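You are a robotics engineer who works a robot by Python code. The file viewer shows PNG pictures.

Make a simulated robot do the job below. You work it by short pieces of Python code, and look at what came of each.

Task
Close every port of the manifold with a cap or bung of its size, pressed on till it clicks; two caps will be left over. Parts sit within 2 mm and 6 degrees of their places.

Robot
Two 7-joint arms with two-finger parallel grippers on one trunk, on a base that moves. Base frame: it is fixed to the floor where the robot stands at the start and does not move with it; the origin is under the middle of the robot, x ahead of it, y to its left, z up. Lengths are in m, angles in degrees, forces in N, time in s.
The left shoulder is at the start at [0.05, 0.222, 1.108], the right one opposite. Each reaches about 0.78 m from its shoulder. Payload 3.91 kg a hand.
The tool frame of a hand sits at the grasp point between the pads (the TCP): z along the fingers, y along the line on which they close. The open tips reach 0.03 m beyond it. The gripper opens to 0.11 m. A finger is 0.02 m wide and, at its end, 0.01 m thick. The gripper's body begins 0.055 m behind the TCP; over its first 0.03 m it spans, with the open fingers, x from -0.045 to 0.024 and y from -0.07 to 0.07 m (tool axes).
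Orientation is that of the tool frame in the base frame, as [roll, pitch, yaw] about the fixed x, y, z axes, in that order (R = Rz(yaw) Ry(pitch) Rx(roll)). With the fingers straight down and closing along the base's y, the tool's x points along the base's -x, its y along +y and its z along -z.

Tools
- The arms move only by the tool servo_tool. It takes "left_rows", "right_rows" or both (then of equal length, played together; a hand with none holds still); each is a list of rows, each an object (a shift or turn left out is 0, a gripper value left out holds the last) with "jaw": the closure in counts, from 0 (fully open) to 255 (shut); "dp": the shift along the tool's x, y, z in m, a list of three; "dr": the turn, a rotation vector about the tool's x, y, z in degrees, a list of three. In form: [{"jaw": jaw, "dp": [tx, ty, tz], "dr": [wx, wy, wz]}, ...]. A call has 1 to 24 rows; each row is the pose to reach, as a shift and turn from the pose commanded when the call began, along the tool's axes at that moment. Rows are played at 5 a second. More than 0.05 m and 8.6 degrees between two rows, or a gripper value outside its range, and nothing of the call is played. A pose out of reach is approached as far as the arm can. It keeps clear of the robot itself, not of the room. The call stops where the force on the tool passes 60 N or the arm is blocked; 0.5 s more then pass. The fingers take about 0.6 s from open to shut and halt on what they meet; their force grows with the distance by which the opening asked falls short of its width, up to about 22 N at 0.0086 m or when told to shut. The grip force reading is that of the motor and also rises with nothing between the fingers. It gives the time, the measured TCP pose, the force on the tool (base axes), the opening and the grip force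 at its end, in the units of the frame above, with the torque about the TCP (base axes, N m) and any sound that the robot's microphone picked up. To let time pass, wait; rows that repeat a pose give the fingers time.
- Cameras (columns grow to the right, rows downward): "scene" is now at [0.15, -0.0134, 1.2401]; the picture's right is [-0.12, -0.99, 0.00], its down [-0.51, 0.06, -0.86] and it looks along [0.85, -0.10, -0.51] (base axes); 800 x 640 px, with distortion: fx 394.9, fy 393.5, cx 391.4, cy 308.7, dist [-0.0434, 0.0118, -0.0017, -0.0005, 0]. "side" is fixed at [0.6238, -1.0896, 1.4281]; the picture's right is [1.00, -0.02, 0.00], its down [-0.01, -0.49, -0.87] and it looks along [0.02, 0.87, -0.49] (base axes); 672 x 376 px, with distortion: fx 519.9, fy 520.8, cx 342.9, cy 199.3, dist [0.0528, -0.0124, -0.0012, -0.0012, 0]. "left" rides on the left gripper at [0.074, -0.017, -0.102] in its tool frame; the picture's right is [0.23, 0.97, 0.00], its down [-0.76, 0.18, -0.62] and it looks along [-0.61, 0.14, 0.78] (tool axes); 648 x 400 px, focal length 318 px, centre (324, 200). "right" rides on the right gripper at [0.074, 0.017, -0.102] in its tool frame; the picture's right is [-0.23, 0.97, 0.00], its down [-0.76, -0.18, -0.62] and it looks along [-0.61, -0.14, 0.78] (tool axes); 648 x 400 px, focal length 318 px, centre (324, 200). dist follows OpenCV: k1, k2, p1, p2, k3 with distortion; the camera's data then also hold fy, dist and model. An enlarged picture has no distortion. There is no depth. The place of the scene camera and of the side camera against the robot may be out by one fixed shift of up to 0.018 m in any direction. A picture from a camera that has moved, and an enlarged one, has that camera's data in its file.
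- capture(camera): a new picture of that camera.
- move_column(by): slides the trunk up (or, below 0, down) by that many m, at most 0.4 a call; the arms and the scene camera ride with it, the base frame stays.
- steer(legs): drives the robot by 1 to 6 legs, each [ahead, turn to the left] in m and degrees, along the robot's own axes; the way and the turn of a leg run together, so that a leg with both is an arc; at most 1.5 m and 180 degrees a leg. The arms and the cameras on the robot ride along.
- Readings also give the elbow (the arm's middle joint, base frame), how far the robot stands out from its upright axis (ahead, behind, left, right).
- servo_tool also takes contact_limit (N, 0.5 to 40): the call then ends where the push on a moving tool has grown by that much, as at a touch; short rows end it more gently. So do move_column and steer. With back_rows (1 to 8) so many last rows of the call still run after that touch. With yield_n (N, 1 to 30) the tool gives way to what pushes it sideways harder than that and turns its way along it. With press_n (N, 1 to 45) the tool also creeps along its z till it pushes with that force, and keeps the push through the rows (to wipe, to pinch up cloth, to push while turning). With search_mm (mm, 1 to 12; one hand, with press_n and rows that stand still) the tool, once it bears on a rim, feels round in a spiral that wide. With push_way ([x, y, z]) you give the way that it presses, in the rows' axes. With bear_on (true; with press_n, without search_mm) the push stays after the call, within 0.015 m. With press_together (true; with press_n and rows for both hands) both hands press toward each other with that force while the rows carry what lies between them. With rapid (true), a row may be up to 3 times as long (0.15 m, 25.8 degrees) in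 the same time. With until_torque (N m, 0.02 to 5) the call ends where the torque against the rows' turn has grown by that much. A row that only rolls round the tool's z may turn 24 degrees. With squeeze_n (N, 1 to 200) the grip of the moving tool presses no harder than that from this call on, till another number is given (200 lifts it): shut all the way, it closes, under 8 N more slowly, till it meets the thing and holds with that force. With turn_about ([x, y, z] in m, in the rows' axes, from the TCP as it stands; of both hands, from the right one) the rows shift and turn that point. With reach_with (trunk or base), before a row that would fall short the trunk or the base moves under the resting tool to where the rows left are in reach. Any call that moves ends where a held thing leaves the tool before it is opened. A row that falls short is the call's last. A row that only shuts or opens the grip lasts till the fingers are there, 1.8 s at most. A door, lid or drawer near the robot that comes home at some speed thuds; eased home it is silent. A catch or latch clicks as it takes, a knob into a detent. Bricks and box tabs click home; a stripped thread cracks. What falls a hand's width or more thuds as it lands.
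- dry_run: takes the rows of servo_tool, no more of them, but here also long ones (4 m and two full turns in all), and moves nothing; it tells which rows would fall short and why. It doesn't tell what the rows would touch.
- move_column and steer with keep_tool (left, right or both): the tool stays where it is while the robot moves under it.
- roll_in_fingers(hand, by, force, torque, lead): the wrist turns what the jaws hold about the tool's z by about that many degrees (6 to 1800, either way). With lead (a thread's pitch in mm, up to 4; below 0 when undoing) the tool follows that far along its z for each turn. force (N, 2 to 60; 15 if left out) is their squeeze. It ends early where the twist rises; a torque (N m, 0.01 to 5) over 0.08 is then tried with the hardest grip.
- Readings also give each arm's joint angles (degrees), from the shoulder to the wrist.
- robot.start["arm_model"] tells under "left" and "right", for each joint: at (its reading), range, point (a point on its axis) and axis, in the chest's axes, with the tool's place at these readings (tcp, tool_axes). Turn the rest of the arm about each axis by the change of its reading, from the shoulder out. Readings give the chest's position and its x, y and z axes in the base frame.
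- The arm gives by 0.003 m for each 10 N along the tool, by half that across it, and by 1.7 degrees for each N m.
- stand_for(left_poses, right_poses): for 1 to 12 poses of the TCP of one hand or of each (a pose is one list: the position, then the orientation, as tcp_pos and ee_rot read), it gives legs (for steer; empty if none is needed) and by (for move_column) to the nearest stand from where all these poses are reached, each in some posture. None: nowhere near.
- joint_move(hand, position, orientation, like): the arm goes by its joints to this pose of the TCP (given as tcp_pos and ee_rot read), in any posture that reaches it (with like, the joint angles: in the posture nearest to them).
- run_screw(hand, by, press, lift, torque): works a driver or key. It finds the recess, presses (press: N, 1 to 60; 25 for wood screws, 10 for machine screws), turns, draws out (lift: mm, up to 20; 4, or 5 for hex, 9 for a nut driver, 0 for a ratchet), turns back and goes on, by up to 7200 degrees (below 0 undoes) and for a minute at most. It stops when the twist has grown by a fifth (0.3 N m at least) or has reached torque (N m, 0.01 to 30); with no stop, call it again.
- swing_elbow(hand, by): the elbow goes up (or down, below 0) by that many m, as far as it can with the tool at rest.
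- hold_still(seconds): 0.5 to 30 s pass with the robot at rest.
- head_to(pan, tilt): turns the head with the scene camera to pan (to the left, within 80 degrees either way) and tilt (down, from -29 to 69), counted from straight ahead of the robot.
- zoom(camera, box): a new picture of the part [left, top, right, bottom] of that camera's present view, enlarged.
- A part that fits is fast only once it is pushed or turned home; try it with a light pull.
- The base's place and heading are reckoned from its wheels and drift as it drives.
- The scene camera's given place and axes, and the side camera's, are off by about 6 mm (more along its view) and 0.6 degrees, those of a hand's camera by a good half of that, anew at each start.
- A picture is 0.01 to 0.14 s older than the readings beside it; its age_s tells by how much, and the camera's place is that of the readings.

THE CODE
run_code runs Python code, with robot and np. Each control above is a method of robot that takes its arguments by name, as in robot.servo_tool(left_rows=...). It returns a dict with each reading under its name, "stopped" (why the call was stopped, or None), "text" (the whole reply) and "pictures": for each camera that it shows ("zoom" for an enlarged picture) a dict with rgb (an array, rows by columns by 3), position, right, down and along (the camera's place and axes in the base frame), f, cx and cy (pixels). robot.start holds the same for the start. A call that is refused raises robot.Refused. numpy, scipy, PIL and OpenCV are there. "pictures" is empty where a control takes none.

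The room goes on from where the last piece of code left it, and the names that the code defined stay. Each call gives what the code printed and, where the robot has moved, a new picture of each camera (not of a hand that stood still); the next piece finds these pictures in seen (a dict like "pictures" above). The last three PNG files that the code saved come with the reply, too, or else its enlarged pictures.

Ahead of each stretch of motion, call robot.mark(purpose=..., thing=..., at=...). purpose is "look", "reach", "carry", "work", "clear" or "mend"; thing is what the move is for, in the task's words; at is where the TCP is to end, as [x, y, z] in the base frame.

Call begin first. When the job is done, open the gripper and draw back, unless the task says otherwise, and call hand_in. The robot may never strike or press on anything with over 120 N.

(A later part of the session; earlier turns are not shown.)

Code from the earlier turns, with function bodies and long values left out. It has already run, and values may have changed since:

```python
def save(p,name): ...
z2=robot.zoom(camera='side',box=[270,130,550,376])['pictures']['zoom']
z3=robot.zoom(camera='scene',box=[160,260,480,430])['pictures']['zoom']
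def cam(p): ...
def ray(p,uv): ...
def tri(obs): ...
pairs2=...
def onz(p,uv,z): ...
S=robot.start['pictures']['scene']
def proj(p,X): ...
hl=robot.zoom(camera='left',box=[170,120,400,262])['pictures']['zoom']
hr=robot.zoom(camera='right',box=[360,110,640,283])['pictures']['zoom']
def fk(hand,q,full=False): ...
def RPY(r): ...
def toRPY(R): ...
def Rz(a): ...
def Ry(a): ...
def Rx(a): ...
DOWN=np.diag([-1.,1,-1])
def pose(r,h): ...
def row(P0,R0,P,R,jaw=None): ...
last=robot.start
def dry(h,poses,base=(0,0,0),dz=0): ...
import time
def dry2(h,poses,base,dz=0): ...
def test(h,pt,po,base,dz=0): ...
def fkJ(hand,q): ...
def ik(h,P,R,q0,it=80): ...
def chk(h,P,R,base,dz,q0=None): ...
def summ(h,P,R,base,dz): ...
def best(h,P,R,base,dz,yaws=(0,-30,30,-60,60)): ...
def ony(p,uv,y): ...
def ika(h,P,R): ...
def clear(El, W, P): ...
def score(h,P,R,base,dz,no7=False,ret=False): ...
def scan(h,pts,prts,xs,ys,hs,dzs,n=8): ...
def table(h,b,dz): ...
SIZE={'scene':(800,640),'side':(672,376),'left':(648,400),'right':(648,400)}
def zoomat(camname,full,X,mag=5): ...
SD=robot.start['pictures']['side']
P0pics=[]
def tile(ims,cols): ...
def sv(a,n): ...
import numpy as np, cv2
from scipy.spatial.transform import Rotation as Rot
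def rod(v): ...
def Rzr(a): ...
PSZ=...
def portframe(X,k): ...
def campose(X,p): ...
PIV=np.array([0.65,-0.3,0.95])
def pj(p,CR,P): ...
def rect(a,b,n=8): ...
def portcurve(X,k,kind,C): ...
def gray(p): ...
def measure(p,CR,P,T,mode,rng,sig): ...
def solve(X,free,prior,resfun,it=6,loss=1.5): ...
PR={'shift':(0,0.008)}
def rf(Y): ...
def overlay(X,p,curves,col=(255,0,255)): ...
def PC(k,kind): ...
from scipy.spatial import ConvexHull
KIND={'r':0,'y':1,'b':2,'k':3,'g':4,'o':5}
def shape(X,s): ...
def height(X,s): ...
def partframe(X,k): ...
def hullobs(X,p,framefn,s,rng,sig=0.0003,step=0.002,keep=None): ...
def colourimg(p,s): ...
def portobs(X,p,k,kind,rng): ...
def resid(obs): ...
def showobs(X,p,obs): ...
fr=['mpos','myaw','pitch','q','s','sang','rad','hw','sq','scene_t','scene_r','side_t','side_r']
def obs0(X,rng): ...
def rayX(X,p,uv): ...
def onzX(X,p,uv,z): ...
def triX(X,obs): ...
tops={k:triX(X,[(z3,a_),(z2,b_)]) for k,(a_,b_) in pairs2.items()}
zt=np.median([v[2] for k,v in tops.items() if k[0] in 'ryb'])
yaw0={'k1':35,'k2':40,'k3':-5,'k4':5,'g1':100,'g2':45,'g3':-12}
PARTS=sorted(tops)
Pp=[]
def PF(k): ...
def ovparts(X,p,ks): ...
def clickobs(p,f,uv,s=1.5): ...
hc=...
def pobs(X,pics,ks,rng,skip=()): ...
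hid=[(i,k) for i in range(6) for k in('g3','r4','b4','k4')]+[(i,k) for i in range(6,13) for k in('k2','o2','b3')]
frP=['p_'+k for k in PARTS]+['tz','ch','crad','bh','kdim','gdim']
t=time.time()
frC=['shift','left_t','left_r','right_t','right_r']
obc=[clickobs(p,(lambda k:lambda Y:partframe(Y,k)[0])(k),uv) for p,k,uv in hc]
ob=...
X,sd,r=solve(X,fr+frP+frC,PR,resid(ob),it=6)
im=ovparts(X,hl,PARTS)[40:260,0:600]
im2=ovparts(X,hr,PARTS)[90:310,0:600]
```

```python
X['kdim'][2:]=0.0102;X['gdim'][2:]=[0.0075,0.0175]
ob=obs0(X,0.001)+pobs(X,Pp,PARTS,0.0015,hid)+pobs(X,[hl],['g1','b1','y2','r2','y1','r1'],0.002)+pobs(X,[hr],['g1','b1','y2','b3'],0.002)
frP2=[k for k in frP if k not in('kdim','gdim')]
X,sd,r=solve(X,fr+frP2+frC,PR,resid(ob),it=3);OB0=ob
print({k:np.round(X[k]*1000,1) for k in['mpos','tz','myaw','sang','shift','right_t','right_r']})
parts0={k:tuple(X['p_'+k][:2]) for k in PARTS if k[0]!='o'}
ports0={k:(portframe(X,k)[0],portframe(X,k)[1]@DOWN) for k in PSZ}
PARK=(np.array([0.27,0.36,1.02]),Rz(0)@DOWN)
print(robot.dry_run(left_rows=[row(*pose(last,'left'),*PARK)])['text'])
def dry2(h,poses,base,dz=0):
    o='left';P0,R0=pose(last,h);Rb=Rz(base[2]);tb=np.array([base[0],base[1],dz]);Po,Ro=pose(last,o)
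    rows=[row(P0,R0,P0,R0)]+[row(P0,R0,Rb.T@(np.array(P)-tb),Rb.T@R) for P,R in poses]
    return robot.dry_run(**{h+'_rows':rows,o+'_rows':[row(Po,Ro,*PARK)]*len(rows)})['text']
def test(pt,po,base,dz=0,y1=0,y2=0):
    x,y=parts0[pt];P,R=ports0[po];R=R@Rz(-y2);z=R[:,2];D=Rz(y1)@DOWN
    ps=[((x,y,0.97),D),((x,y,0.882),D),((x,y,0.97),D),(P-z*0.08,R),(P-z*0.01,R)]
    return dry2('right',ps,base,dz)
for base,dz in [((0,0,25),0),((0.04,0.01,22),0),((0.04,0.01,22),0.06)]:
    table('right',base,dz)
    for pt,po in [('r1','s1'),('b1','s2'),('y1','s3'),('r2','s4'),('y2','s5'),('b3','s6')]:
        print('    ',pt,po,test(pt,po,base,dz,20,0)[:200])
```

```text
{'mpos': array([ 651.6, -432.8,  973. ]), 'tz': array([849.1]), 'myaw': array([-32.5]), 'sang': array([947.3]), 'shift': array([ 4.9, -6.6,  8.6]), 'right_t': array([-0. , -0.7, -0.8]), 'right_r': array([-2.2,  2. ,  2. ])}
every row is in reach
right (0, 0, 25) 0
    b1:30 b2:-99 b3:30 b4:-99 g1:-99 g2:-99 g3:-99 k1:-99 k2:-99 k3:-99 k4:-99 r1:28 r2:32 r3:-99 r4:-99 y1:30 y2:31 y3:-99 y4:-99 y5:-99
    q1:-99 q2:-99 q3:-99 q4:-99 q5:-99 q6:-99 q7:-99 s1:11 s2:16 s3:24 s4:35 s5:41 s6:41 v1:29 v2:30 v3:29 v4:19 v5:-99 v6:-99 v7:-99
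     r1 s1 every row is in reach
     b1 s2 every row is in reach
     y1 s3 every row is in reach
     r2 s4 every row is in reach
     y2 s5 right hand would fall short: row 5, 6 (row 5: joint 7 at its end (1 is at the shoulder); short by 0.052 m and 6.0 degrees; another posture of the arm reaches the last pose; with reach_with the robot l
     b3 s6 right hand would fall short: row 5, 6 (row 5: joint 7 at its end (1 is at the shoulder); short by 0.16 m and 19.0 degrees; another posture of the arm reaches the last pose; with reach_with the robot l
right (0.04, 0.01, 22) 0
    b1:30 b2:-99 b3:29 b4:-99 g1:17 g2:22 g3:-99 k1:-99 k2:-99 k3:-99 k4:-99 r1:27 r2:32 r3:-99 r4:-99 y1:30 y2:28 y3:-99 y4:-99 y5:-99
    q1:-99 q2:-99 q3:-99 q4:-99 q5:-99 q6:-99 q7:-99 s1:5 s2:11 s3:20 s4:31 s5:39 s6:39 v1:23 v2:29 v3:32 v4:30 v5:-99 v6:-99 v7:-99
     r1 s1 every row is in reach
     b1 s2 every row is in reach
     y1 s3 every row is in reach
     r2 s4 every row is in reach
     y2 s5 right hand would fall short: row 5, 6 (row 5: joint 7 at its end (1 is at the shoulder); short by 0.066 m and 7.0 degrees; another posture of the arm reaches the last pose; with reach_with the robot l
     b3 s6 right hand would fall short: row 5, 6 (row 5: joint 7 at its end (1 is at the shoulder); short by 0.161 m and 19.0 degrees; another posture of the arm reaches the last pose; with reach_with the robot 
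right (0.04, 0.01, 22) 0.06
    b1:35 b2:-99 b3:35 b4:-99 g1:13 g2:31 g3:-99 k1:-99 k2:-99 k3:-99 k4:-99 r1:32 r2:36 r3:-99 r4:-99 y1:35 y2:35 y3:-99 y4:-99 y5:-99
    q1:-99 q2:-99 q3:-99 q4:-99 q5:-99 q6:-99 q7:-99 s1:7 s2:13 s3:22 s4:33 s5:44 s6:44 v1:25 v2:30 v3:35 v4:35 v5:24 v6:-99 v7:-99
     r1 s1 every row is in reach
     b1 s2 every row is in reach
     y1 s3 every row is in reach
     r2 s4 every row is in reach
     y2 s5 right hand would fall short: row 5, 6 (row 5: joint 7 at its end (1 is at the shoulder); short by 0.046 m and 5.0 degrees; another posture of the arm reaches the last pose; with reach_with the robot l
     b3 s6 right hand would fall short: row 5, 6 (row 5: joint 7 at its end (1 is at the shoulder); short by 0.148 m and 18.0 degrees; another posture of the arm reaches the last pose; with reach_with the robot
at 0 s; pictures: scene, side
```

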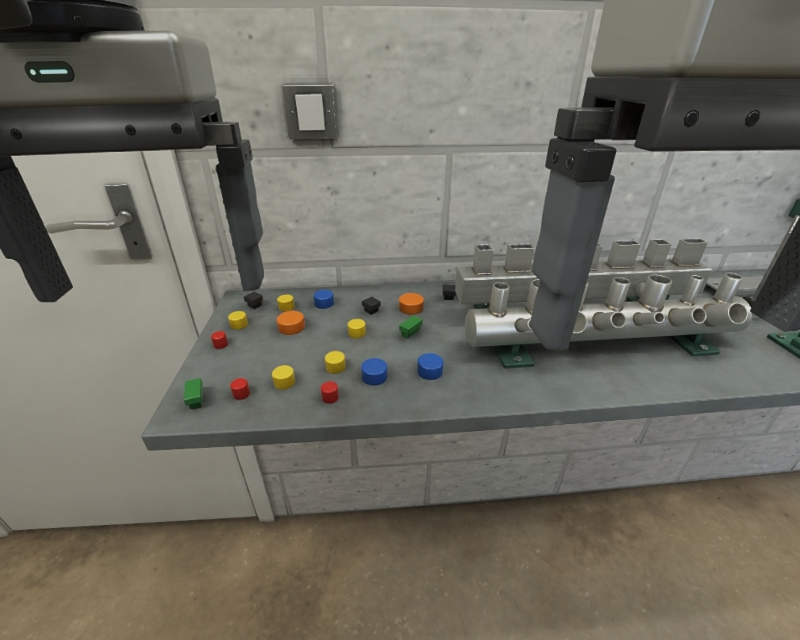

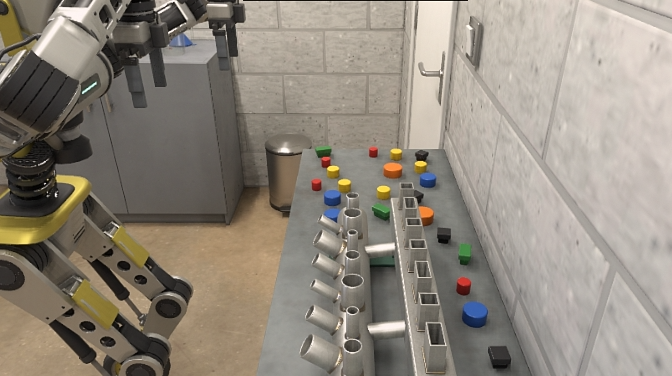

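```python
def brief(r,h='right'):
    print({k:r[k] for k in r if k in('stopped','clock','robot x, y, heading','chest position','head pan, tilt','sound') or k.startswith(h)})
robot.mark(purpose='reach',thing='the caps for the slanted ports',at=[0.38,-0.04,1.23])
r=robot.steer(legs=[[0.04,22]]);print(r['text'])
r=robot.move_column(by=0.06)
r=robot.head_to(pan=-48,tilt=38);last=r;print(r['text']);print(r.keys())
```

```text
clock: 1.7
left_tcp_pos: [0.3589, 0.2509, 1.1641]
left_ee_rot: [179.9, 0.0, -157.8]
left_wrist_force: [0.2, 0.3, 0.3]
left_torque: [-0.01, 0.01, -0.01]
left_gripper_width: 0.1103
left_finger_force: 0.0
left_joint angles: [115.3, 28.1, -75.6, 92.0, -64.7, 113.9, -107.7]
left_elbow: [0.1791, 0.4391, 1.2309]
right_tcp_pos: [0.3758, -0.0344, 1.1735]
right_ee_rot: [179.9, 0.0, -157.8]
right_wrist_force: [-0.5, -0.1, 0.7]
right_torque: [0.04, -0.01, -0.02]
right_gripper_width: 0.1099
right_finger_force: 0.1
right_joint angles: [120.6, 44.4, -71.6, 112.3, -51.0, 115.2, -99.2]
right_elbow: [0.4203, -0.2889, 1.2282]
trunk travel left (down, up): [-0.35, 0.132]
robot x, y, heading: [0.0391, 0.007, 22.3]
stands out: [0.435, 0.293, 0.412, 0.483]
chest position: [0.038, 0.0073, 1.1077]
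chest axes: [[0.9257, 0.3784, 0.0002], [-0.3784, 0.9257, 0.0004], [-0.0001, -0.0005, 1.0]]
head pan, tilt: [-7.0, 30.6]
clock: 4.5
left_tcp_pos: [0.3589, 0.2519, 1.2233]
left_ee_rot: [179.9, 0.0, -157.8]
left_wrist_force: [0.0, 0.3, 0.0]
left_torque: [0.0, -0.01, -0.01]
left_gripper_width: 0.1103
left_finger_force: 0.0
left_joint angles: [115.3, 28.1, -75.7, 91.9, -64.6, 113.9, -107.8]
left_elbow: [0.1782, 0.4424, 1.2893]
right_tcp_pos: [0.3778, -0.0338, 1.2329]
right_ee_rot: [179.9, 0.0, -157.8]
right_wrist_force: [-0.3, 0.2, 0.1]
right_torque: [0.0, 0.01, -0.02]
right_gripper_width: 0.1099
right_finger_force: 0.1
right_joint angles: [120.7, 44.4, -71.7, 112.2, -51.0, 115.1, -99.3]
right_elbow: [0.417, -0.2871, 1.2884]
trunk travel left (down, up): [-0.41, 0.072]
robot x, y, heading: [0.0393, 0.007, 22.4]
stands out: [0.435, 0.293, 0.412, 0.483]
chest position: [0.0391, 0.0078, 1.1687]
chest axes: [[0.9255, 0.3788, 0.0], [-0.3788, 0.9255, 0.0], [0.0, 0.0, 1.0]]
head pan, tilt: [-48.0, 38.0]
dict_keys(['stopped', 'text', 'clock', 'left_tcp_pos', 'left_ee_rot', 'left_wrist_force', 'left_torque', 'left_gripper_width', 'left_finger_force', 'left_joint angles', 'left_elbow', 'right_tcp_pos', 'right_ee_rot', 'right_wrist_force', 'right_torque', 'right_gripper_width', 'right_finger_force', 'right_joint angles', 'right_elbow', 'trunk travel left (down, up)', 'robot x, y, heading', 'stands out', 'chest position', 'chest axes', 'head pan, tilt', 'pictures'])
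at 4 s; pictures: scene, right, left, side
```

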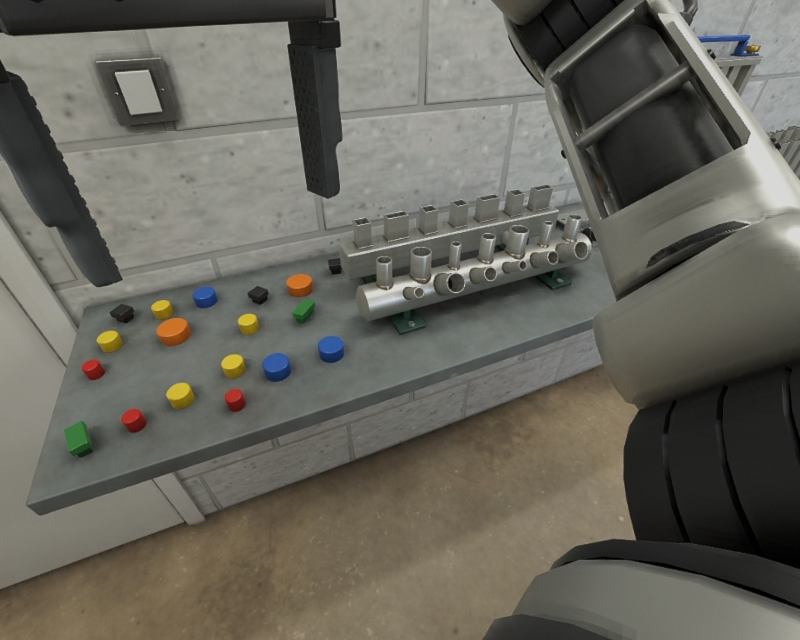

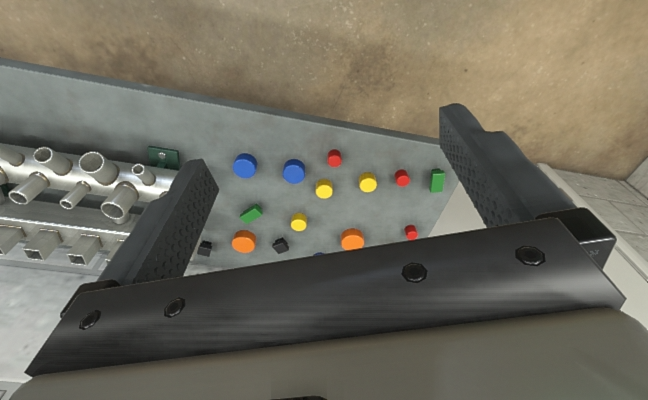

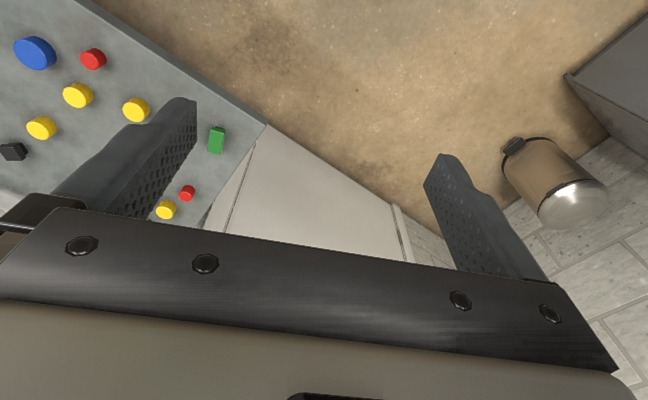

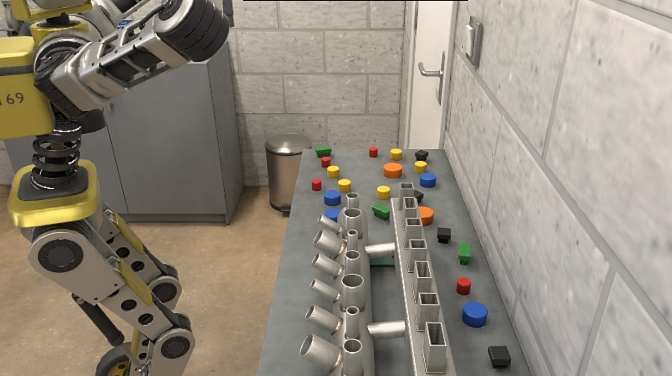

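```python
ST=1;X['st1']=np.zeros(6);PR['st1']=(0,np.array([0.01,0.01,0.0005,0.001,0.001,0.02]))
def full(n):
    p=robot.capture(camera=n)['pictures'][n];p['cam']=n;p['st']=ST;return p
def zm(n,f,P,mag=5):
    W,H=SIZE[n];u,v=pj(f,campose(X,f),P)[0];w,h=W/mag,H/mag
    l=float(np.clip(u-w/2,0,W-w));t=float(np.clip(v-h/2,0,H-h))
    p=robot.zoom(camera=n,box=[l,t,l+w,t+h])['pictures']['zoom'];p['cam']=n;p['st']=ST
    return p
def camintool(p,r,h='right'):
    P,R=pose(r,h);Rc=np.array([p['right'],p['down'],p['along']])
    return R.T@(p['position']-P),Rot.from_matrix(Rc@R).as_rotvec(degrees=True)
F1=full('scene');H1=full('right');L1=full('left')
print(camintool(robot.start['pictures']['right'],robot.start),camintool(H1,last))
print(camintool(robot.start['pictures']['left'],robot.start,'left'),camintool(L1,last,'left'))
for p,q in((robot.start['pictures']['right'],robot.start['pictures']['left']),(H1,L1)):
    Rc=np.array([p['right'],p['down'],p['along']]);Rd=np.array([q['right'],q['down'],q['along']]);print(Rc@(q['position']-p['position']),Rot.from_matrix(Rc@Rd.T).as_rotvec(degrees=True))
print(H1['position'],full('right')['position'])
A1=[zm('scene',F1,c_) for c_ in[(0.66,-0.28,0.96),(0.66,-0.5,0.96),(0.6,0.18,0.86),(0.61,0.03,0.86),(0.68,-0.1,0.86),(0.8,0.13,0.86)]]
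B1=[zm('right',H1,c_,4) for c_ in[(0.62,-0.29,0.95),(0.62,-0.38,0.95),(0.62,-0.05,0.86),(0.6,0.13,0.86),(0.76,-0.08,0.86)]]
def ovall(X,p): 
    q=dict(p);q['rgb']=ovparts(X,p,PARTS);return overlay(X,q,[PC(k,'rim') for k in PSZ])
sv(tile([ovall(X,p) for p in(A1[0],A1[3])],2),'a.png');sv(tile([ovall(X,p) for p in B1[:4]],2),'b.png')
```

```text
(array([ 0.0735,  0.017 , -0.1032]), array([ 27.3238,  34.4757, -98.6769])) (array([ 0.0752,  0.0149, -0.1025]), array([ 27.3404,  34.4511, -98.7365]))
(array([ 0.0747, -0.0175, -0.1028]), array([ 32.4921,  25.8137, -73.7357])) (array([ 0.0749, -0.0177, -0.1016]), array([ 32.4402,  25.8598, -73.6423]))
[0.2518 0.0207 0.0301] [ -0.1939  16.3819 -20.7114]
[0.2534 0.02   0.0298] [ -0.1144  16.3023 -20.6627]
[ 0.3026 -0.0486  1.3354] [ 0.3026 -0.0486  1.3354]
at 4 s; pictures: a.png, b.png
```

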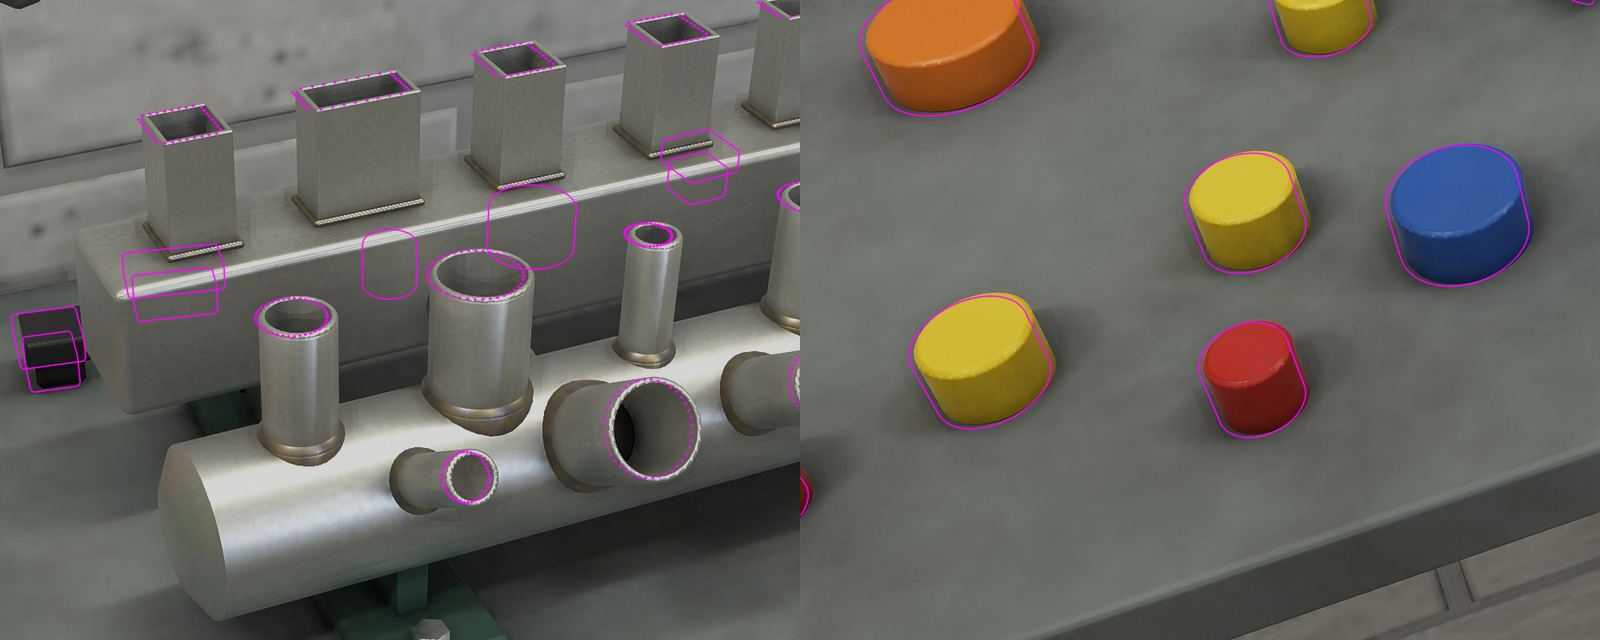

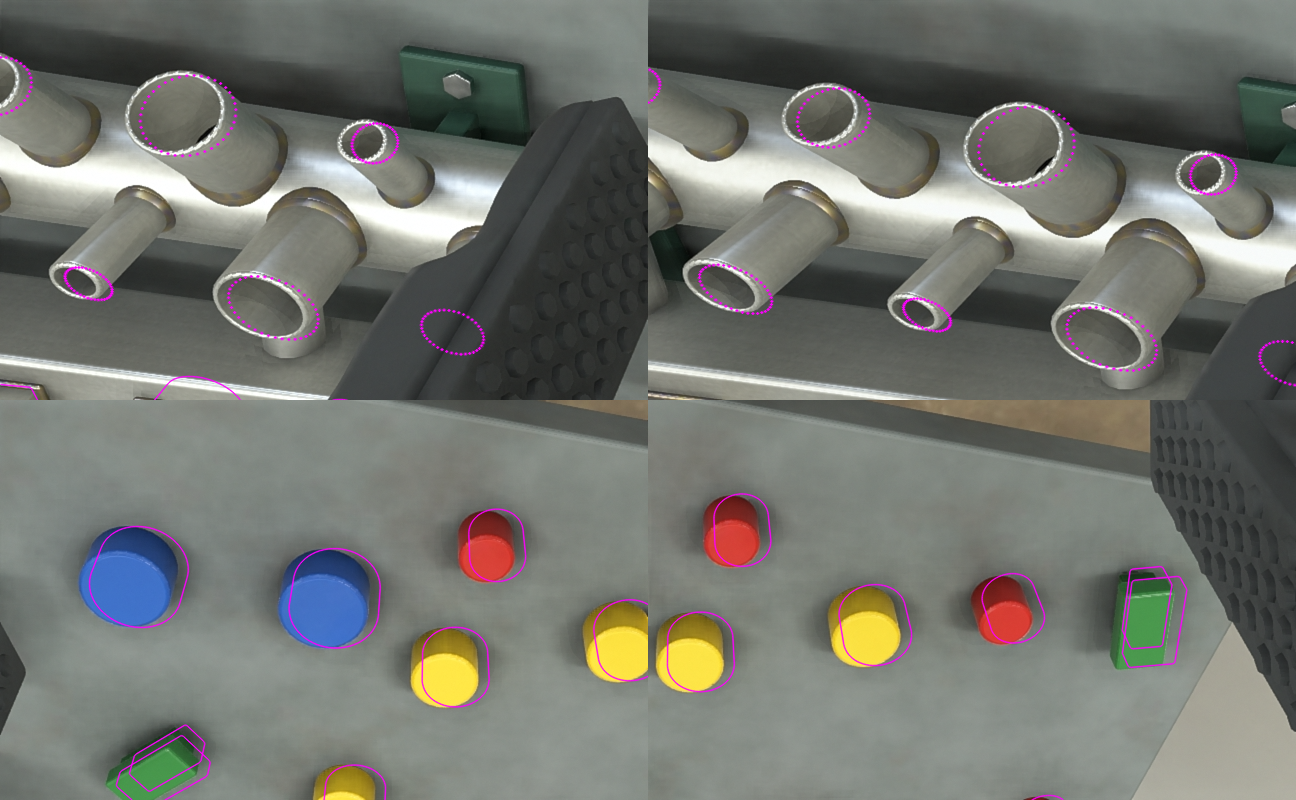

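```python
src3='''
class Rec(dict):
    def __init__(s,d): super().__init__(d);s.used=set()
    def __getitem__(s,k): s.used.add(k);return dict.__getitem__(s,k)
CAMKEYS=lambda p:{p['cam']+'_t',p['cam']+'_r','shift','st%s'%p.get('st',0),'pic%s'%p.get('grp','')}
def solve2(X,free,prior,obs,it=4,loss=1.5):
    keys=[k for k in free if k in X];sz=[len(X[k]) for k in keys];off=dict(zip(keys,np.cumsum([0]+sz)));N=sum(sz)
    x=np.concatenate([X[k] for k in keys])
    def put(x):
        Y=dict(X)
        for k,n in zip(keys,sz): Y[k]=x[off[k]:off[k]+n].copy()
        return Y
    x0=np.concatenate([np.broadcast_to(prior[k][0] if k in prior else X[k],(n,)) for k,n in zip(keys,sz)])
    s0=np.concatenate([np.broadcast_to(prior[k][1] if k in prior else 1.,(n,)) for k,n in zip(keys,sz)])
    for b in obs:
        if 'dep' not in b:
            Y=Rec(X);b['f'](Y,{});b['dep']=Y.used
    Js=None
    for itn in range(it):
        Y=put(x);cache={};CR={}
        for b in obs:
            if id(b['p']) not in CR: CR[id(b['p'])]=campose(Y,b['p'])
        Ps=[b['f'](Y,cache) for b in obs]
        e=lambda b,cr,P:((pj(b['p'],cr,P)-b['tg'])*b['n']).sum(1)/b['s']
        rs=[e(b,CR[id(b['p'])],P) for b,P in zip(obs,Ps)]
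        if itn%3==0:
            Js=[([],[]) for b in obs]
            for k in keys:
                dg=[i for i,b in enumerate(obs) if k in b['dep']];dc=[i for i,b in enumerate(obs) if k in CAMKEYS(b['p'])]
                for j in range(len(X[k])):
                    Z=dict(Y);Z[k]=Y[k].copy();Z[k][j]+=1e-5;c2={};C2={}
                    for i in set(dg)|set(dc):
                        b=obs[i];ip=id(b['p']);cr=CR[ip]
                        if k in CAMKEYS(b['p']):
                            if ip not in C2: C2[ip]=campose(Z,b['p'])
                            cr=C2[ip]
                        P=b['f'](Z,c2) if k in b['dep'] else Ps[i]
                        Js[i][0].append(off[k]+j);Js[i][1].append((e(b,cr,P)-rs[i])/1e-5)
        A=np.diag(1/s0**2);g=(x-x0)/s0**2
        for (ix,J),r in zip(Js,rs):
            if not ix: continue
            J=np.array(J);w=1/(1+(r/loss)**2);A[np.ix_(ix,ix)]+=(J*w)@J.T;g[ix]+=J@(w*r)
        x=x-np.linalg.solve(A,g)
    Y=put(x);sd=put(np.sqrt(np.diag(np.linalg.inv(A))));return Y,{k:sd[k] for k in keys},resid(obs)(Y)
def newgrp(pics,g,X,PR):
    for p in pics: p['grp']=g
    X['pic%s'%g]=np.zeros(6);PR['pic%s'%g]=(0,np.array([0.0007]*3+[0.001]*3))
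def occl(X,p,tool,width):
    """mask of the gripper in a picture; tool = (P,R) in the world"""
    CR=campose(X,p);m=np.zeros(p['rgb'].shape[:2],np.uint8);P,R=tool;w=width/2
    for bx in [((-.0125,.0125),(w-.001,w+.013),(-.01,.033)),((-.0125,.0125),(-w-.013,-w+.001),(-.01,.033)),((-.013,.013),(w-.001,w+.02),(-.06,.004)),((-.013,.013),(-w-.02,-w+.001),(-.06,.004)),((-.047,.026),(-.072,.072),(-.12,-.053))]:
        A=np.array([[a,b,c] for a in bx[0] for b in bx[1] for c in bx[2]]);A=np.vstack([A]+[A[i]*t+A*(1-t) for i in range(8) for t in(.25,.5,.75)])@R.T+P
        A=A[(A-CR[0])@CR[1][2]>0.012]
        if len(A)<4: continue
        u=np.clip(pj(p,CR,A),-2e4,2e4);cv2.fillConvexPoly(m,u[ConvexHull(u).vertices].astype(np.int32),1)
    return m>0
NOM_T={'right':np.array([0.074,0.017,-0.102]),'left':np.array([0.074,-0.017,-0.102])}
'''
open('/workdir/runs/start0/fit3.py','w').write(src3);exec(src3)
NOM_R={h:Rot.from_rotvec(v,degrees=True).as_matrix() for h,v in{'right':[27.33,34.46,-98.71],'left':[32.47,25.84,-73.69]}.items()}
def toolof(X,p):
    "tool pose in the world that goes with a hand picture"
    Z=dict(X);n=p['cam'];Z[n+'_t']=np.zeros(3);Z[n+'_r']=np.zeros(3);C,Rc=campose(Z,p);R=Rc.T@NOM_R[n];return C-R@NOM_T[n],R
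newgrp(A1,'a1',X,PR);newgrp(B1,'b1',X,PR);newgrp([hl],'hl',X,PR);newgrp([hr],'hr',X,PR);newgrp([p for p in P0pics+Pp if p['cam']=='scene'],'a0',X,PR)
for p in B1: p['mask']=occl(X,p,toolof(X,p),0.11)
VIS=[k for k in PARTS if k not in('g3','r4','b4','k4')]
def allobs(X,pics,parts,rng,ports=PSZ,sil=True):
    o=pobs(X,pics,parts,rng)
    for p in pics:
        for k in ports:
            o.append(portobs(X,p,k,'rim',min(rng,0.003)))
            if k[0]!='q' and sil and rng<0.002: o.append(portobs(X,p,k,'sil',rng))
    return [b for b in o if b]
def FREE(): return fr+frP2+frC+[k for k in X if k[:2]=='st' or k[:3]=='pic']
t=time.time()
ob=pobs(X,A1+B1,VIS,0.007);X,sd,r=solve2(X,FREE(),PR,OB0+ob,it=4,loss=4)
for rng in(0.002,0.001):
    ob=allobs(X,A1+B1,VIS,rng);X,sd,r=solve2(X,FREE(),PR,OB0+ob);print(len(r),np.median(np.abs(r)),time.time()-t)
OB1=ob
def show(ks):
    for k in ks: print(k,np.round(X[k]*1000,1),np.round(sd[k]*1000,1) if k in sd else '')
show(['mpos','myaw','pitch','q','s','sang','tz','shift','scene_t','scene_r','right_t','right_r','st1','pica1','picb1','p_r2','p_b3'])
sv(tile([showobs(X,p,ob) for p in B1[:4]],2),'b.png')
```

```text
11015 0.2661687849847452 8.375243425369263
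11261 0.2614911325477847 11.031426668167114
mpos [ 652.6 -433.2  973.2] [1.8 1.7 1.6]
myaw [-33.3] [2.]
pitch [63.9] [0.1]
q [99.8 -0.  20.9] [0.1 0.  0. ]
s [-60.   -0.1 -31.2] [0.1 0.  0. ]
sang [946.4] [1.]
tz [849.3] [1.7]
shift [ 4.3 -8.3  7.8] [3.  2.9 3. ]
scene_t [ 0.4 -2.4  4. ] [2.4 2.6 2.5]
scene_r [ -7.8 -11.5  -0.1] [0.8 1.8 1.3]
right_t [ 1.1 -0.7 -0.7] [1.5 1.6 1.6]
right_r [-3.7  0.7  2.8] [1.1 1.5 1.7]
st1 [ 0.8  3.5 -0.   0.  -0.1  5.1] [1.  1.  0.4 0.7 0.7 1.1]
pica1 [ 0.3 -0.4 -0.1 -0.1  0.2 -0.3] [0.7 0.6 0.6 0.8 0.8 0.9]
picb1 [-0.3  0.4  0.1  0.1 -0.2  0.2] [0.7 0.6 0.6 0.9 0.9 0.9]
p_r2 [581.6  20.5  -0. ] [1.5 1.6 0.1]
p_b3 [ 621.8 -131.6    0. ] [1.6 1.7 0.1]
at 4 s; pictures: b.png
```

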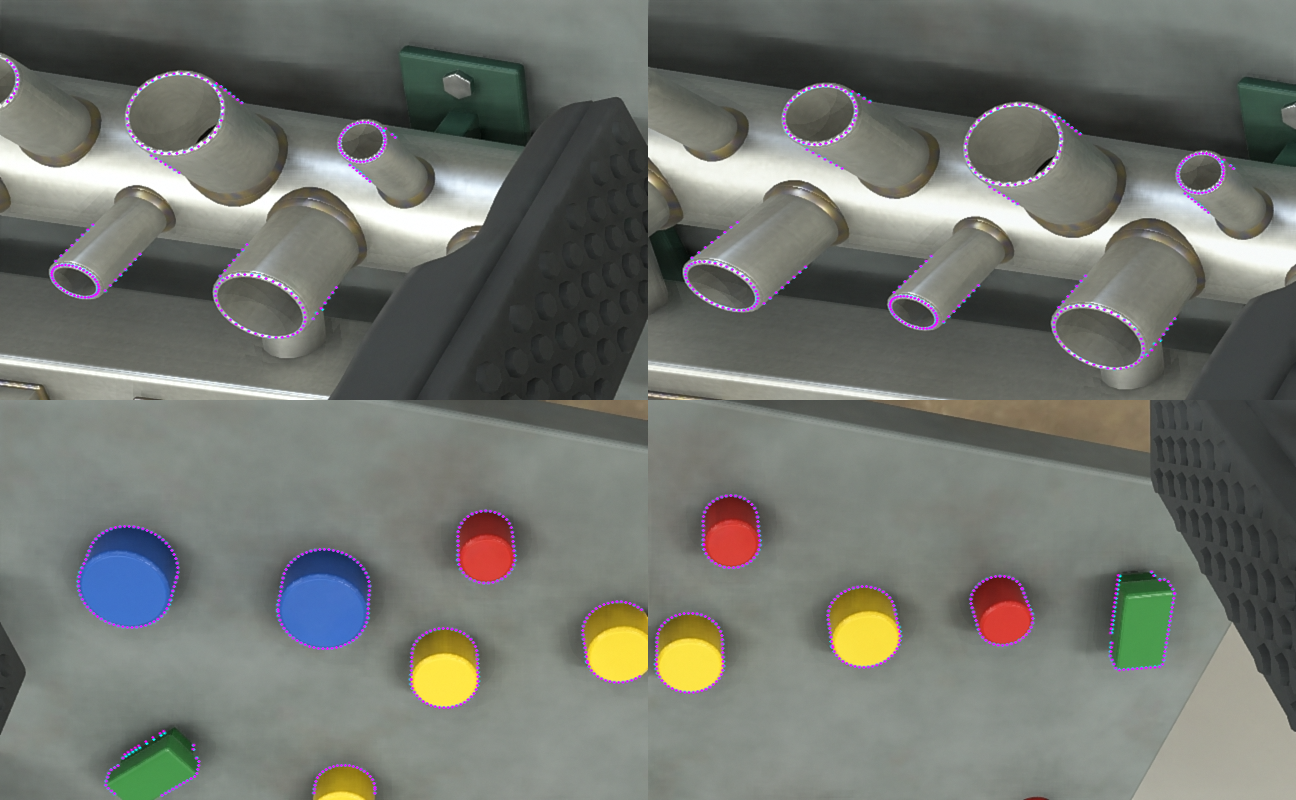

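```python
def w2o(P,R=None):
    T=X['st%d'%ST];Q=rod(T[3:]);Po=Q.T@(np.array(P)-PIV-T[:3])+PIV
    return Po if R is None else (Po,Q.T@R)
def o2w(P,R=None):
    T=X['st%d'%ST];Q=rod(T[3:]);Pw=Q@(np.array(P)-PIV)+PIV+T[:3]
    return Pw if R is None else (Pw,Q@R)
def jawof(w): return int(round(np.clip(255*(1-w/0.11),0,255)))
def mkpath(P0,R0,wps,j0=None,step=0.042,ang=7.5,n=None,ease=(2.5,3.5)):
    """wps: (P,R,jaw or None,blend radius); gives a list of (P,R,jaw)"""
    V=[np.r_[P0,0,0,0,0 if j0 is None else j0]];rad=[0]
    for P,R,j,b in wps:
        V.append(np.r_[P,Rot.from_matrix(R0.T@R).as_rotvec(degrees=True),V[-1][6] if j is None else j]);rad.append(b)
    D=[V[0]]
    for i in range(1,len(V)):
        a=D[-1]
        if i<len(V)-1 and rad[i]>0:
            l0=np.linalg.norm(V[i][:3]-a[:3]);l1=np.linalg.norm(V[i+1][:3]-V[i][:3])
            s=V[i]+(a-V[i])*min(1,rad[i]/max(l0,1e-6));e=V[i]+(V[i+1]-V[i])*min(0.5 if i<len(V)-2 else 0.8,rad[i]/max(l1,1e-6))
            D+=[a+(s-a)*t for t in np.linspace(0,1,40)[1:]]+[(1-t)**2*s+2*t*(1-t)*V[i]+t*t*e for t in np.linspace(0,1,40)[1:]]
        else: D+=[a+(V[i]-a)*t for t in np.linspace(0,1,40)[1:]]
    D=np.array(D);d=np.diff(D,axis=0);c=np.maximum(np.linalg.norm(d[:,:3],axis=1)/step,np.linalg.norm(d[:,3:6],axis=1)/ang)+1e-9;cs=np.r_[0,np.cumsum(c)]
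    for N in ([n] if n else range(2,60)):
        t=np.arange(N)+0.5;v=np.minimum(1,np.minimum(t/ease[0],(N-t)/ease[1]))
        if v.sum()>=cs[-1] : break
    s=np.cumsum(v)/v.sum()*cs[-1];Q=np.stack([np.interp(s,cs,D[:,k]) for k in range(7)],1)
    return [(q[:3],R0@Rot.from_rotvec(q[3:6],degrees=True).as_matrix(),None if j0 is None else q[6]) for q in Q]
CMD={}
for h,p in(('right',H1),('left',L1)):
    Rc=np.array([p['right'],p['down'],p['along']]);P,R=pose(last,h);CMD[h]=[(P+p['position']-R@NOM_T[h])/2,R]
JAW={'right':0,'left':0};LOG=[]
def rowsof(h,path): return [row(*CMD[h],P,R,j) for P,R,j in path]
def play(path,left=None,check=True,**kw):
    global last
    a={'right_rows':rowsof('right',path)} if path else {}
    if left: a['left_rows']=rowsof('left',left)
    if check:
        t=robot.dry_run(**a)['text']
        if 'every row is in reach' not in t: raise RuntimeError(t)
    r=robot.servo_tool(**a,**kw);last=r
    for h,pa in(('right',path),('left',left)):
        if not pa: continue
        P,R=pose(r,h);e=P-pa[-1][0];er=Rot.from_matrix(R@pa[-1][1].T).as_rotvec(degrees=True)
        if pa[-1][2] is not None: JAW[h]=int(round(pa[-1][2]))
        if r['stopped'] or 'press_n' in kw: CMD[h]=[P,R]
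        else: CMD[h]=[pa[-1][0].copy(),pa[-1][1].copy()];LOG.append((h,e,er))
        extra={k:v for k,v in r.items() if k not in robot.start and k!='pictures'}
        print('%s t=%.1f n=%d stop=%s err mm'%(h,r['clock'],len(pa),r['stopped']),np.round(e*1000,1),'deg',np.round(er,1),'F',np.round(R.T@r[h+'_wrist_force'],1),'T',np.round(R.T@r[h+'_torque'],2),'w %.4f grip %.1f'%(r[h+'_gripper_width'],r[h+'_finger_force']),'q',np.round(r[h+'_joint angles']).astype(int),extra)
    return r
def go(wps,**kw):
    "waypoints in the world frame"
    pk={k:kw.pop(k) for k in('step','ang','n','ease') if k in kw}
    path=mkpath(*CMD['right'],[(*w2o(P,R),j,b) for P,R,j,b in wps],JAW['right'],**pk)
    if len(path)>24: path=mkpath(*CMD['right'],[(*w2o(P,R),j,b) for P,R,j,b in wps],JAW['right'],n=24,ease=(1.5,2.5))
    return play(path,**kw)
TIP=0.03
def grasppose(k,yaw,clear=0.004):
    c,_=partframe(X,k);z=X['tz'][0]+clear+TIP
    return np.array([c[0],c[1],z]),Rz(yaw)@DOWN
G,RG_=grasppose('y1',20);up=np.array([0,0,1.])
pre=G+up*0.05
path=mkpath(*CMD['right'],[(*w2o(pre+up*0.07,RG_),jawof(0.05),0.08),(*w2o(pre,RG_),None,0)],0)
bx,by,bh=last['robot x, y, heading'];Pk=np.array([bx,by,0.06])+Rz(bh)@PARK[0]
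lp=mkpath(*CMD['left'],[(Pk,Rz(bh)@DOWN,None,0)],None,n=len(path))
robot.mark(purpose='reach',thing='yellow cap',at=[float(v) for v in w2o(G)])
r=play(path,lp);print(r['text'][-600:]);print(r['pictures'].keys())
```

```text
right t=7.6 n=13 stop=None err mm [-0.4 -0.8 -0.3] deg [-0.   0.3  0.1] F [ 0.5 -0.  -0.6] T [-0.01 -0.01 -0.05] w 0.0499 grip 0.2 q [  90   21 -100   59  -84   81 -140] {"left joints allow a turn about the tool's z of": [30.0, -310.0], "right joints allow a turn about the tool's z of": [310.0, -30.0]}
left t=7.6 n=13 stop=None err mm [ 0.6 -0.   0.7] deg [ 0.1  0.  -0.2] F [-0.9 -0.   0.3] T [ 0.02 -0.01 -0.01] w 0.1103 grip 0.1 q [ 113   93  -88  131  -74  109 -139] {"left joints allow a turn about the tool's z of": [30.0, -310.0], "right joints allow a turn about the tool's z of": [310.0, -30.0]}
0.6]
right_torque: [0.01, -0.01, 0.05]
right_gripper_width: 0.0499
right_finger_force: 0.2
right_joint angles: [90.1, 20.9, -100.5, 59.4, -84.3, 81.3, -139.5]
right_elbow: [0.465, -0.1524, 1.1638]
left joints allow a turn about the tool's z of: [30.0, -310.0]
right joints allow a turn about the tool's z of: [310.0, -30.0]
trunk travel left (down, up): [-0.41, 0.072]
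robot x, y, heading: [0.0393, 0.007, 22.4]
stands out: [0.619, 0.293, 0.583, 0.378]
chest position: [0.0369, 0.0093, 1.1677]
chest axes: [[0.9255, 0.3788, 0.0], [-0.3788, 0.9255, 0.0], [0.0, 0.0, 1.0]]
head pan, tilt: [-48.0, 38.0]
dict_keys([])
at 8 s; pictures: scene, right, left, side
```

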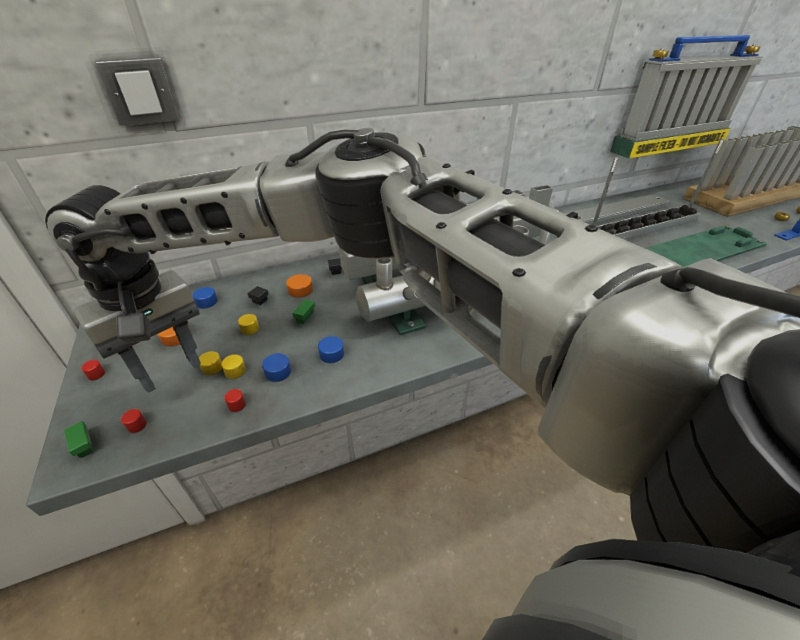

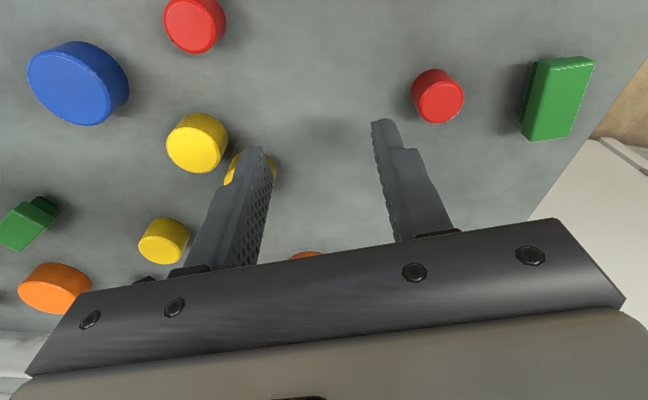

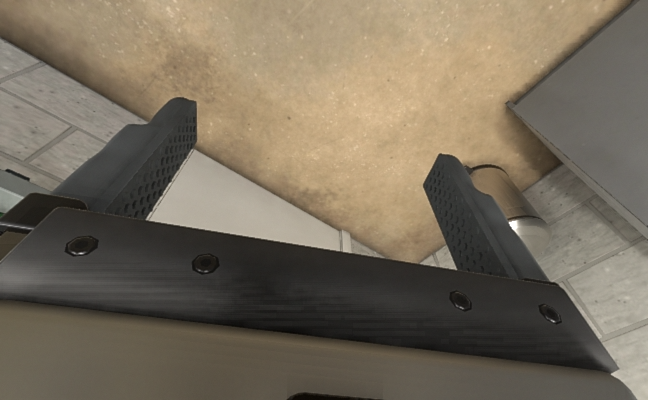

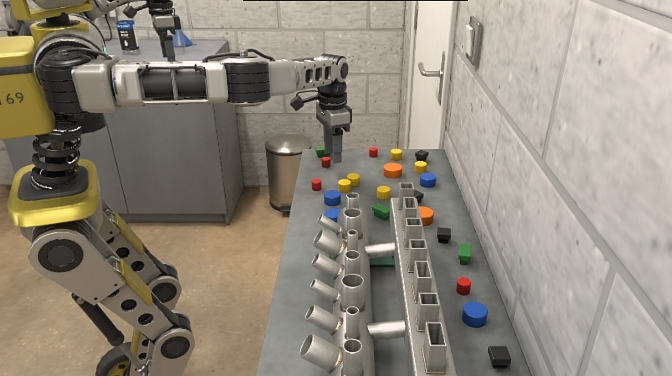

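```python
print(r['text'][:700])
H2=full('right');F2=full('scene');SDf=full('side')
a=zm('side',SDf,(0.61,0.07,0.97),3);b=zm('scene',F2,(0.63,0.08,0.92),3)
sv(a['rgb'],'a.png');sv(ovparts(X,b,PARTS),'b.png');sv(ovparts(X,H2,PARTS),'c.png')
```

```text
clock: 7.6
left_tcp_pos: [0.1523, 0.4427, 1.0807]
left_ee_rot: [179.9, 0.0, -157.8]
left_wrist_force: [0.8, 0.3, -0.3]
left_torque: [-0.01, -0.02, 0.01]
left_gripper_width: 0.1103
left_finger_force: 0.1
left_joint angles: [113.0, 93.0, -88.3, 131.1, -74.1, 109.1, -139.2]
left_elbow: [-0.1067, 0.5088, 1.1708]
right_tcp_pos: [0.6224, 0.0854, 0.9331]
right_ee_rot: [179.9, -0.3, -160.2]
right_wrist_force: [-0.5, -0.2, 0.6]
right_torque: [0.01, -0.01, 0.05]
right_gripper_width: 0.0499
right_finger_force: 0.2
right_joint angles: [90.1, 20.9, -100.5, 59.4, -84.3, 81.3, -139.5]
right_elbow: [0.465, -0.1524, 1.1638]
left joints allow a turn about the tool's z of: [30.0, -310.0]
right joints allow a t
at 8 s; pictures: a.png, b.png, c.png
```

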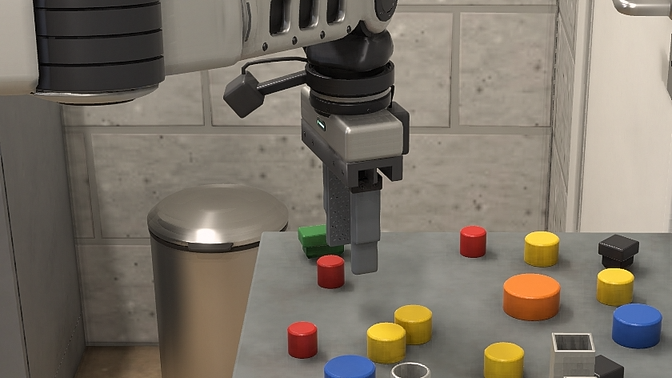

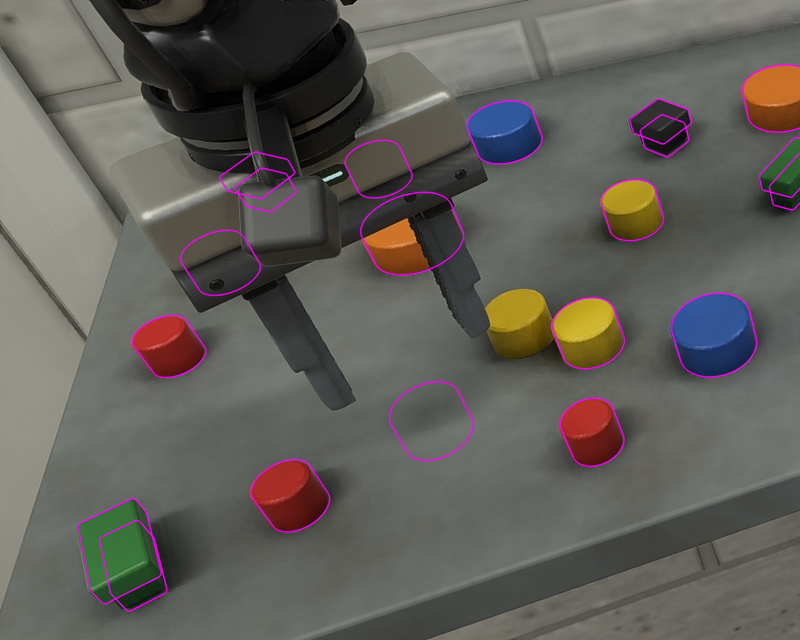

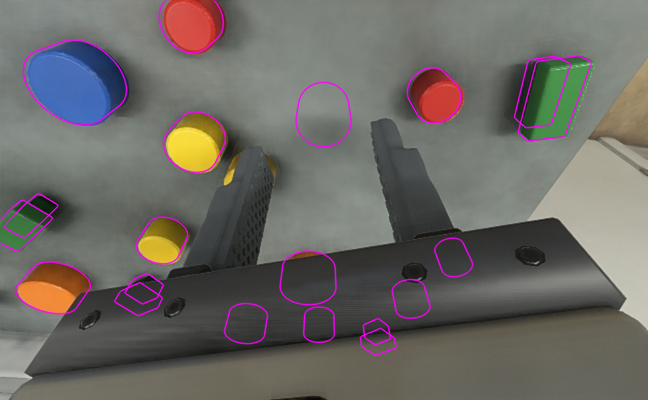

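```python
c_=triX(X,[(a,(413,316)),(b,(519,308))]);print(c_)
X['p_y6']=np.array([c_[0],c_[1],0]);PR['p_y6']=(X['p_y6'].copy(),np.array([.05,.05,1e-4]));frP2.append('p_y6')
ON=[k for k in PARTS if k!='y1']+['y6']
B2=[zm('right',H2,c_,2.5) for c_ in[(0.61,-0.02,0.86),(0.6,0.17,0.86),(0.73,-0.04,0.86)]]
newgrp(B2+[H2],'b2',X,PR);newgrp([b],'a2',X,PR)
for p in B2: p['mask']=occl(X,p,toolof(X,p),0.05)
for rng in(0.003,0.001):
    ob=pobs(X,B2,['b1','r2','y2','r1','g1','y5','o2','g2'],rng)+pobs(X,[a,b],['y6','r2','r1'],rng);X,sd,r_=solve2(X,FREE(),PR,OB0+OB1+ob)
OB2=ob
show(['mpos','tz','right_t','right_r','st1','picb2','p_y6','p_y2'])
def ovfing(X,p,tool,w):
    im=p['rgb'].copy();CR=campose(X,p);P,R=tool
    for s in(1,-1):
        A=np.array([[-.01,w/2,0],[-.01,w/2,.03],[.01,w/2,.03],[.01,w/2,0],[.01,w/2,.03],[.01,w/2+.01,.03],[.01,w/2+.01,0],[.01,w/2+.01,.03],[-.01,w/2+.01,.03],[-.01,w/2,.03]])*[1,s,1]
        cv2.polylines(im,[(pj(p,CR,P+A@R.T)*16).astype(np.int32)],False,(255,0,255),1,cv2.LINE_AA,4)
    return im
T2=toolof(X,H2);print(T2[0],o2w(CMD['right'][0]))
tp=T2[0]+T2[1][:,2]*0.02
f1=zm('right',H2,tp,3.2);f1['grp']='b2';f2=zm('side',SDf,tp,6);f3=zm('scene',F2,tp,6)
sv(tile([ovfing(X,p,T2,0.0499) for p in(f1,f2)],2),'a.png');sv(ovfing(X,f3,T2,0.0499),'b.png')
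```

```text
[0.6717 0.0427 0.8694]
mpos [ 653.1 -432.5  973.3] [1.7 1.7 1.6]
tz [849.5] [1.6]
right_t [ 1.  -0.6 -0.6] [1.5 1.6 1.6]
right_r [-3.9  1.8  1.8] [0.9 1.2 1.4]
st1 [ 0.4  2.7 -0.  -0.3  0.2  4.6] [0.9 0.9 0.4 0.6 0.7 0.9]
picb2 [-0.2 -0.7 -0.1 -0.   0.2 -0.2] [0.5 0.6 0.5 0.7 0.7 0.7]
p_y6 [671.2  45.4  -0. ] [1.5 1.6 0.1]
p_y2 [648.8  14.    0. ] [1.5 1.6 0.1]
[0.6214 0.0875 0.934 ] [0.6215 0.0888 0.9332]
at 8 s; pictures: a.png, b.png
```

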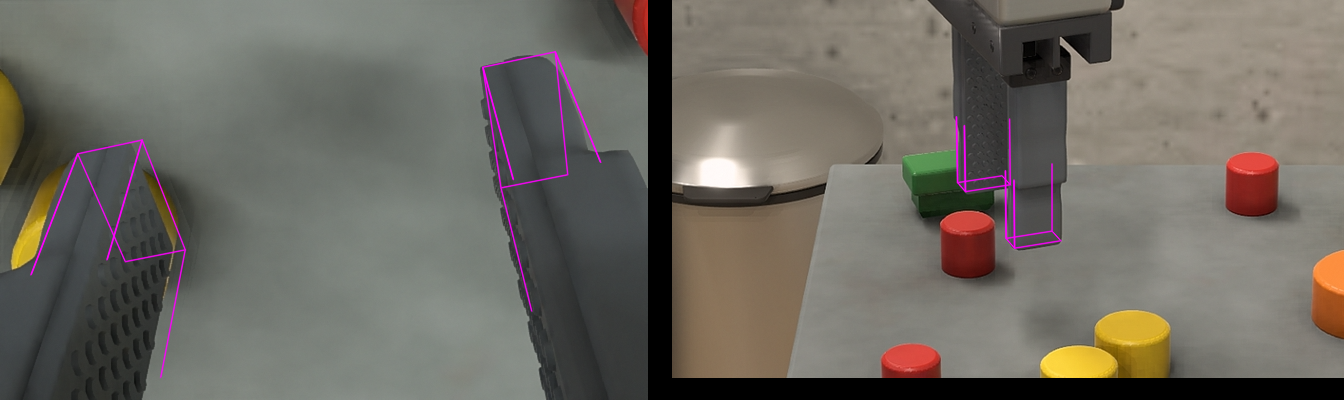

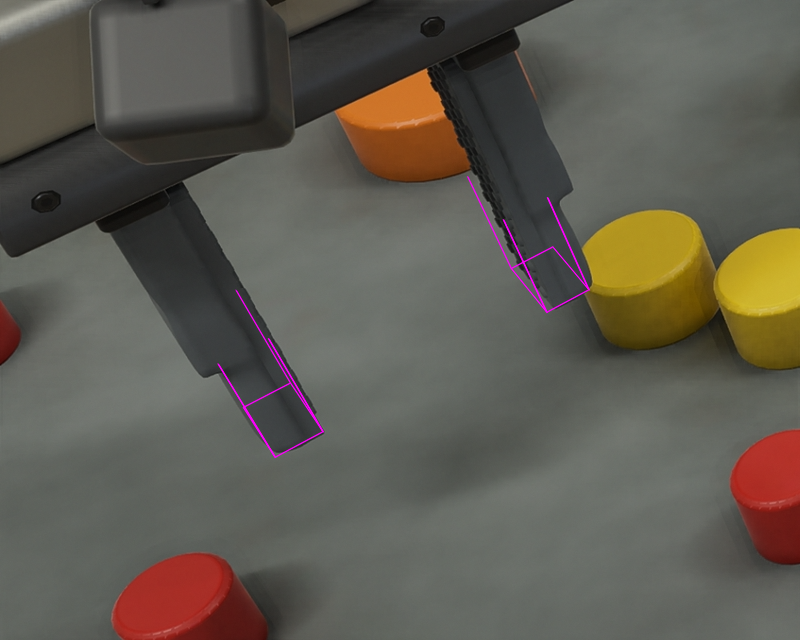

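```python
G,RG_=grasppose('y6',32)
robot.mark(purpose='reach',thing='yellow cap',at=[float(v) for v in w2o(G)])
go([(G+up*0.045,RG_,jawof(0.048),0.02),(G,RG_,None,0)],step=0.025)
def grip(j=255,n=2,**kw): return play([(*CMD['right'],j)]*n,check=False,**kw)
r=grip()
```

```text
right t=9.9 n=8 stop=None err mm [-0.9  0.4 -0.5] deg [-0.   0.2  0.3] F [ 0.3 -0.5  0.1] T [0.03 0.02 0.02] w 0.0478 grip 0.1 q [  84   20 -100   44  -85   78 -166] {"right joints allow a turn about the tool's z of": [340.0, 0.0]}
right t=10.7 n=2 stop=None err mm [-0.8  0.5 -0.3] deg [-0.   0.2  0.3] F [-0.6 -0.9  1. ] T [0.02 0.   0.  ] w 0.0300 grip 22.2 q [  84   20 -100   44  -85   78 -166] {'left_mean force': [-0.25, -0.07, -0.02], 'right_mean force': [-0.2, 0.17, -0.35], "right joints allow a turn about the tool's z of": [340.0, 0.0]}
at 11 s; pictures: scene, right, side
```

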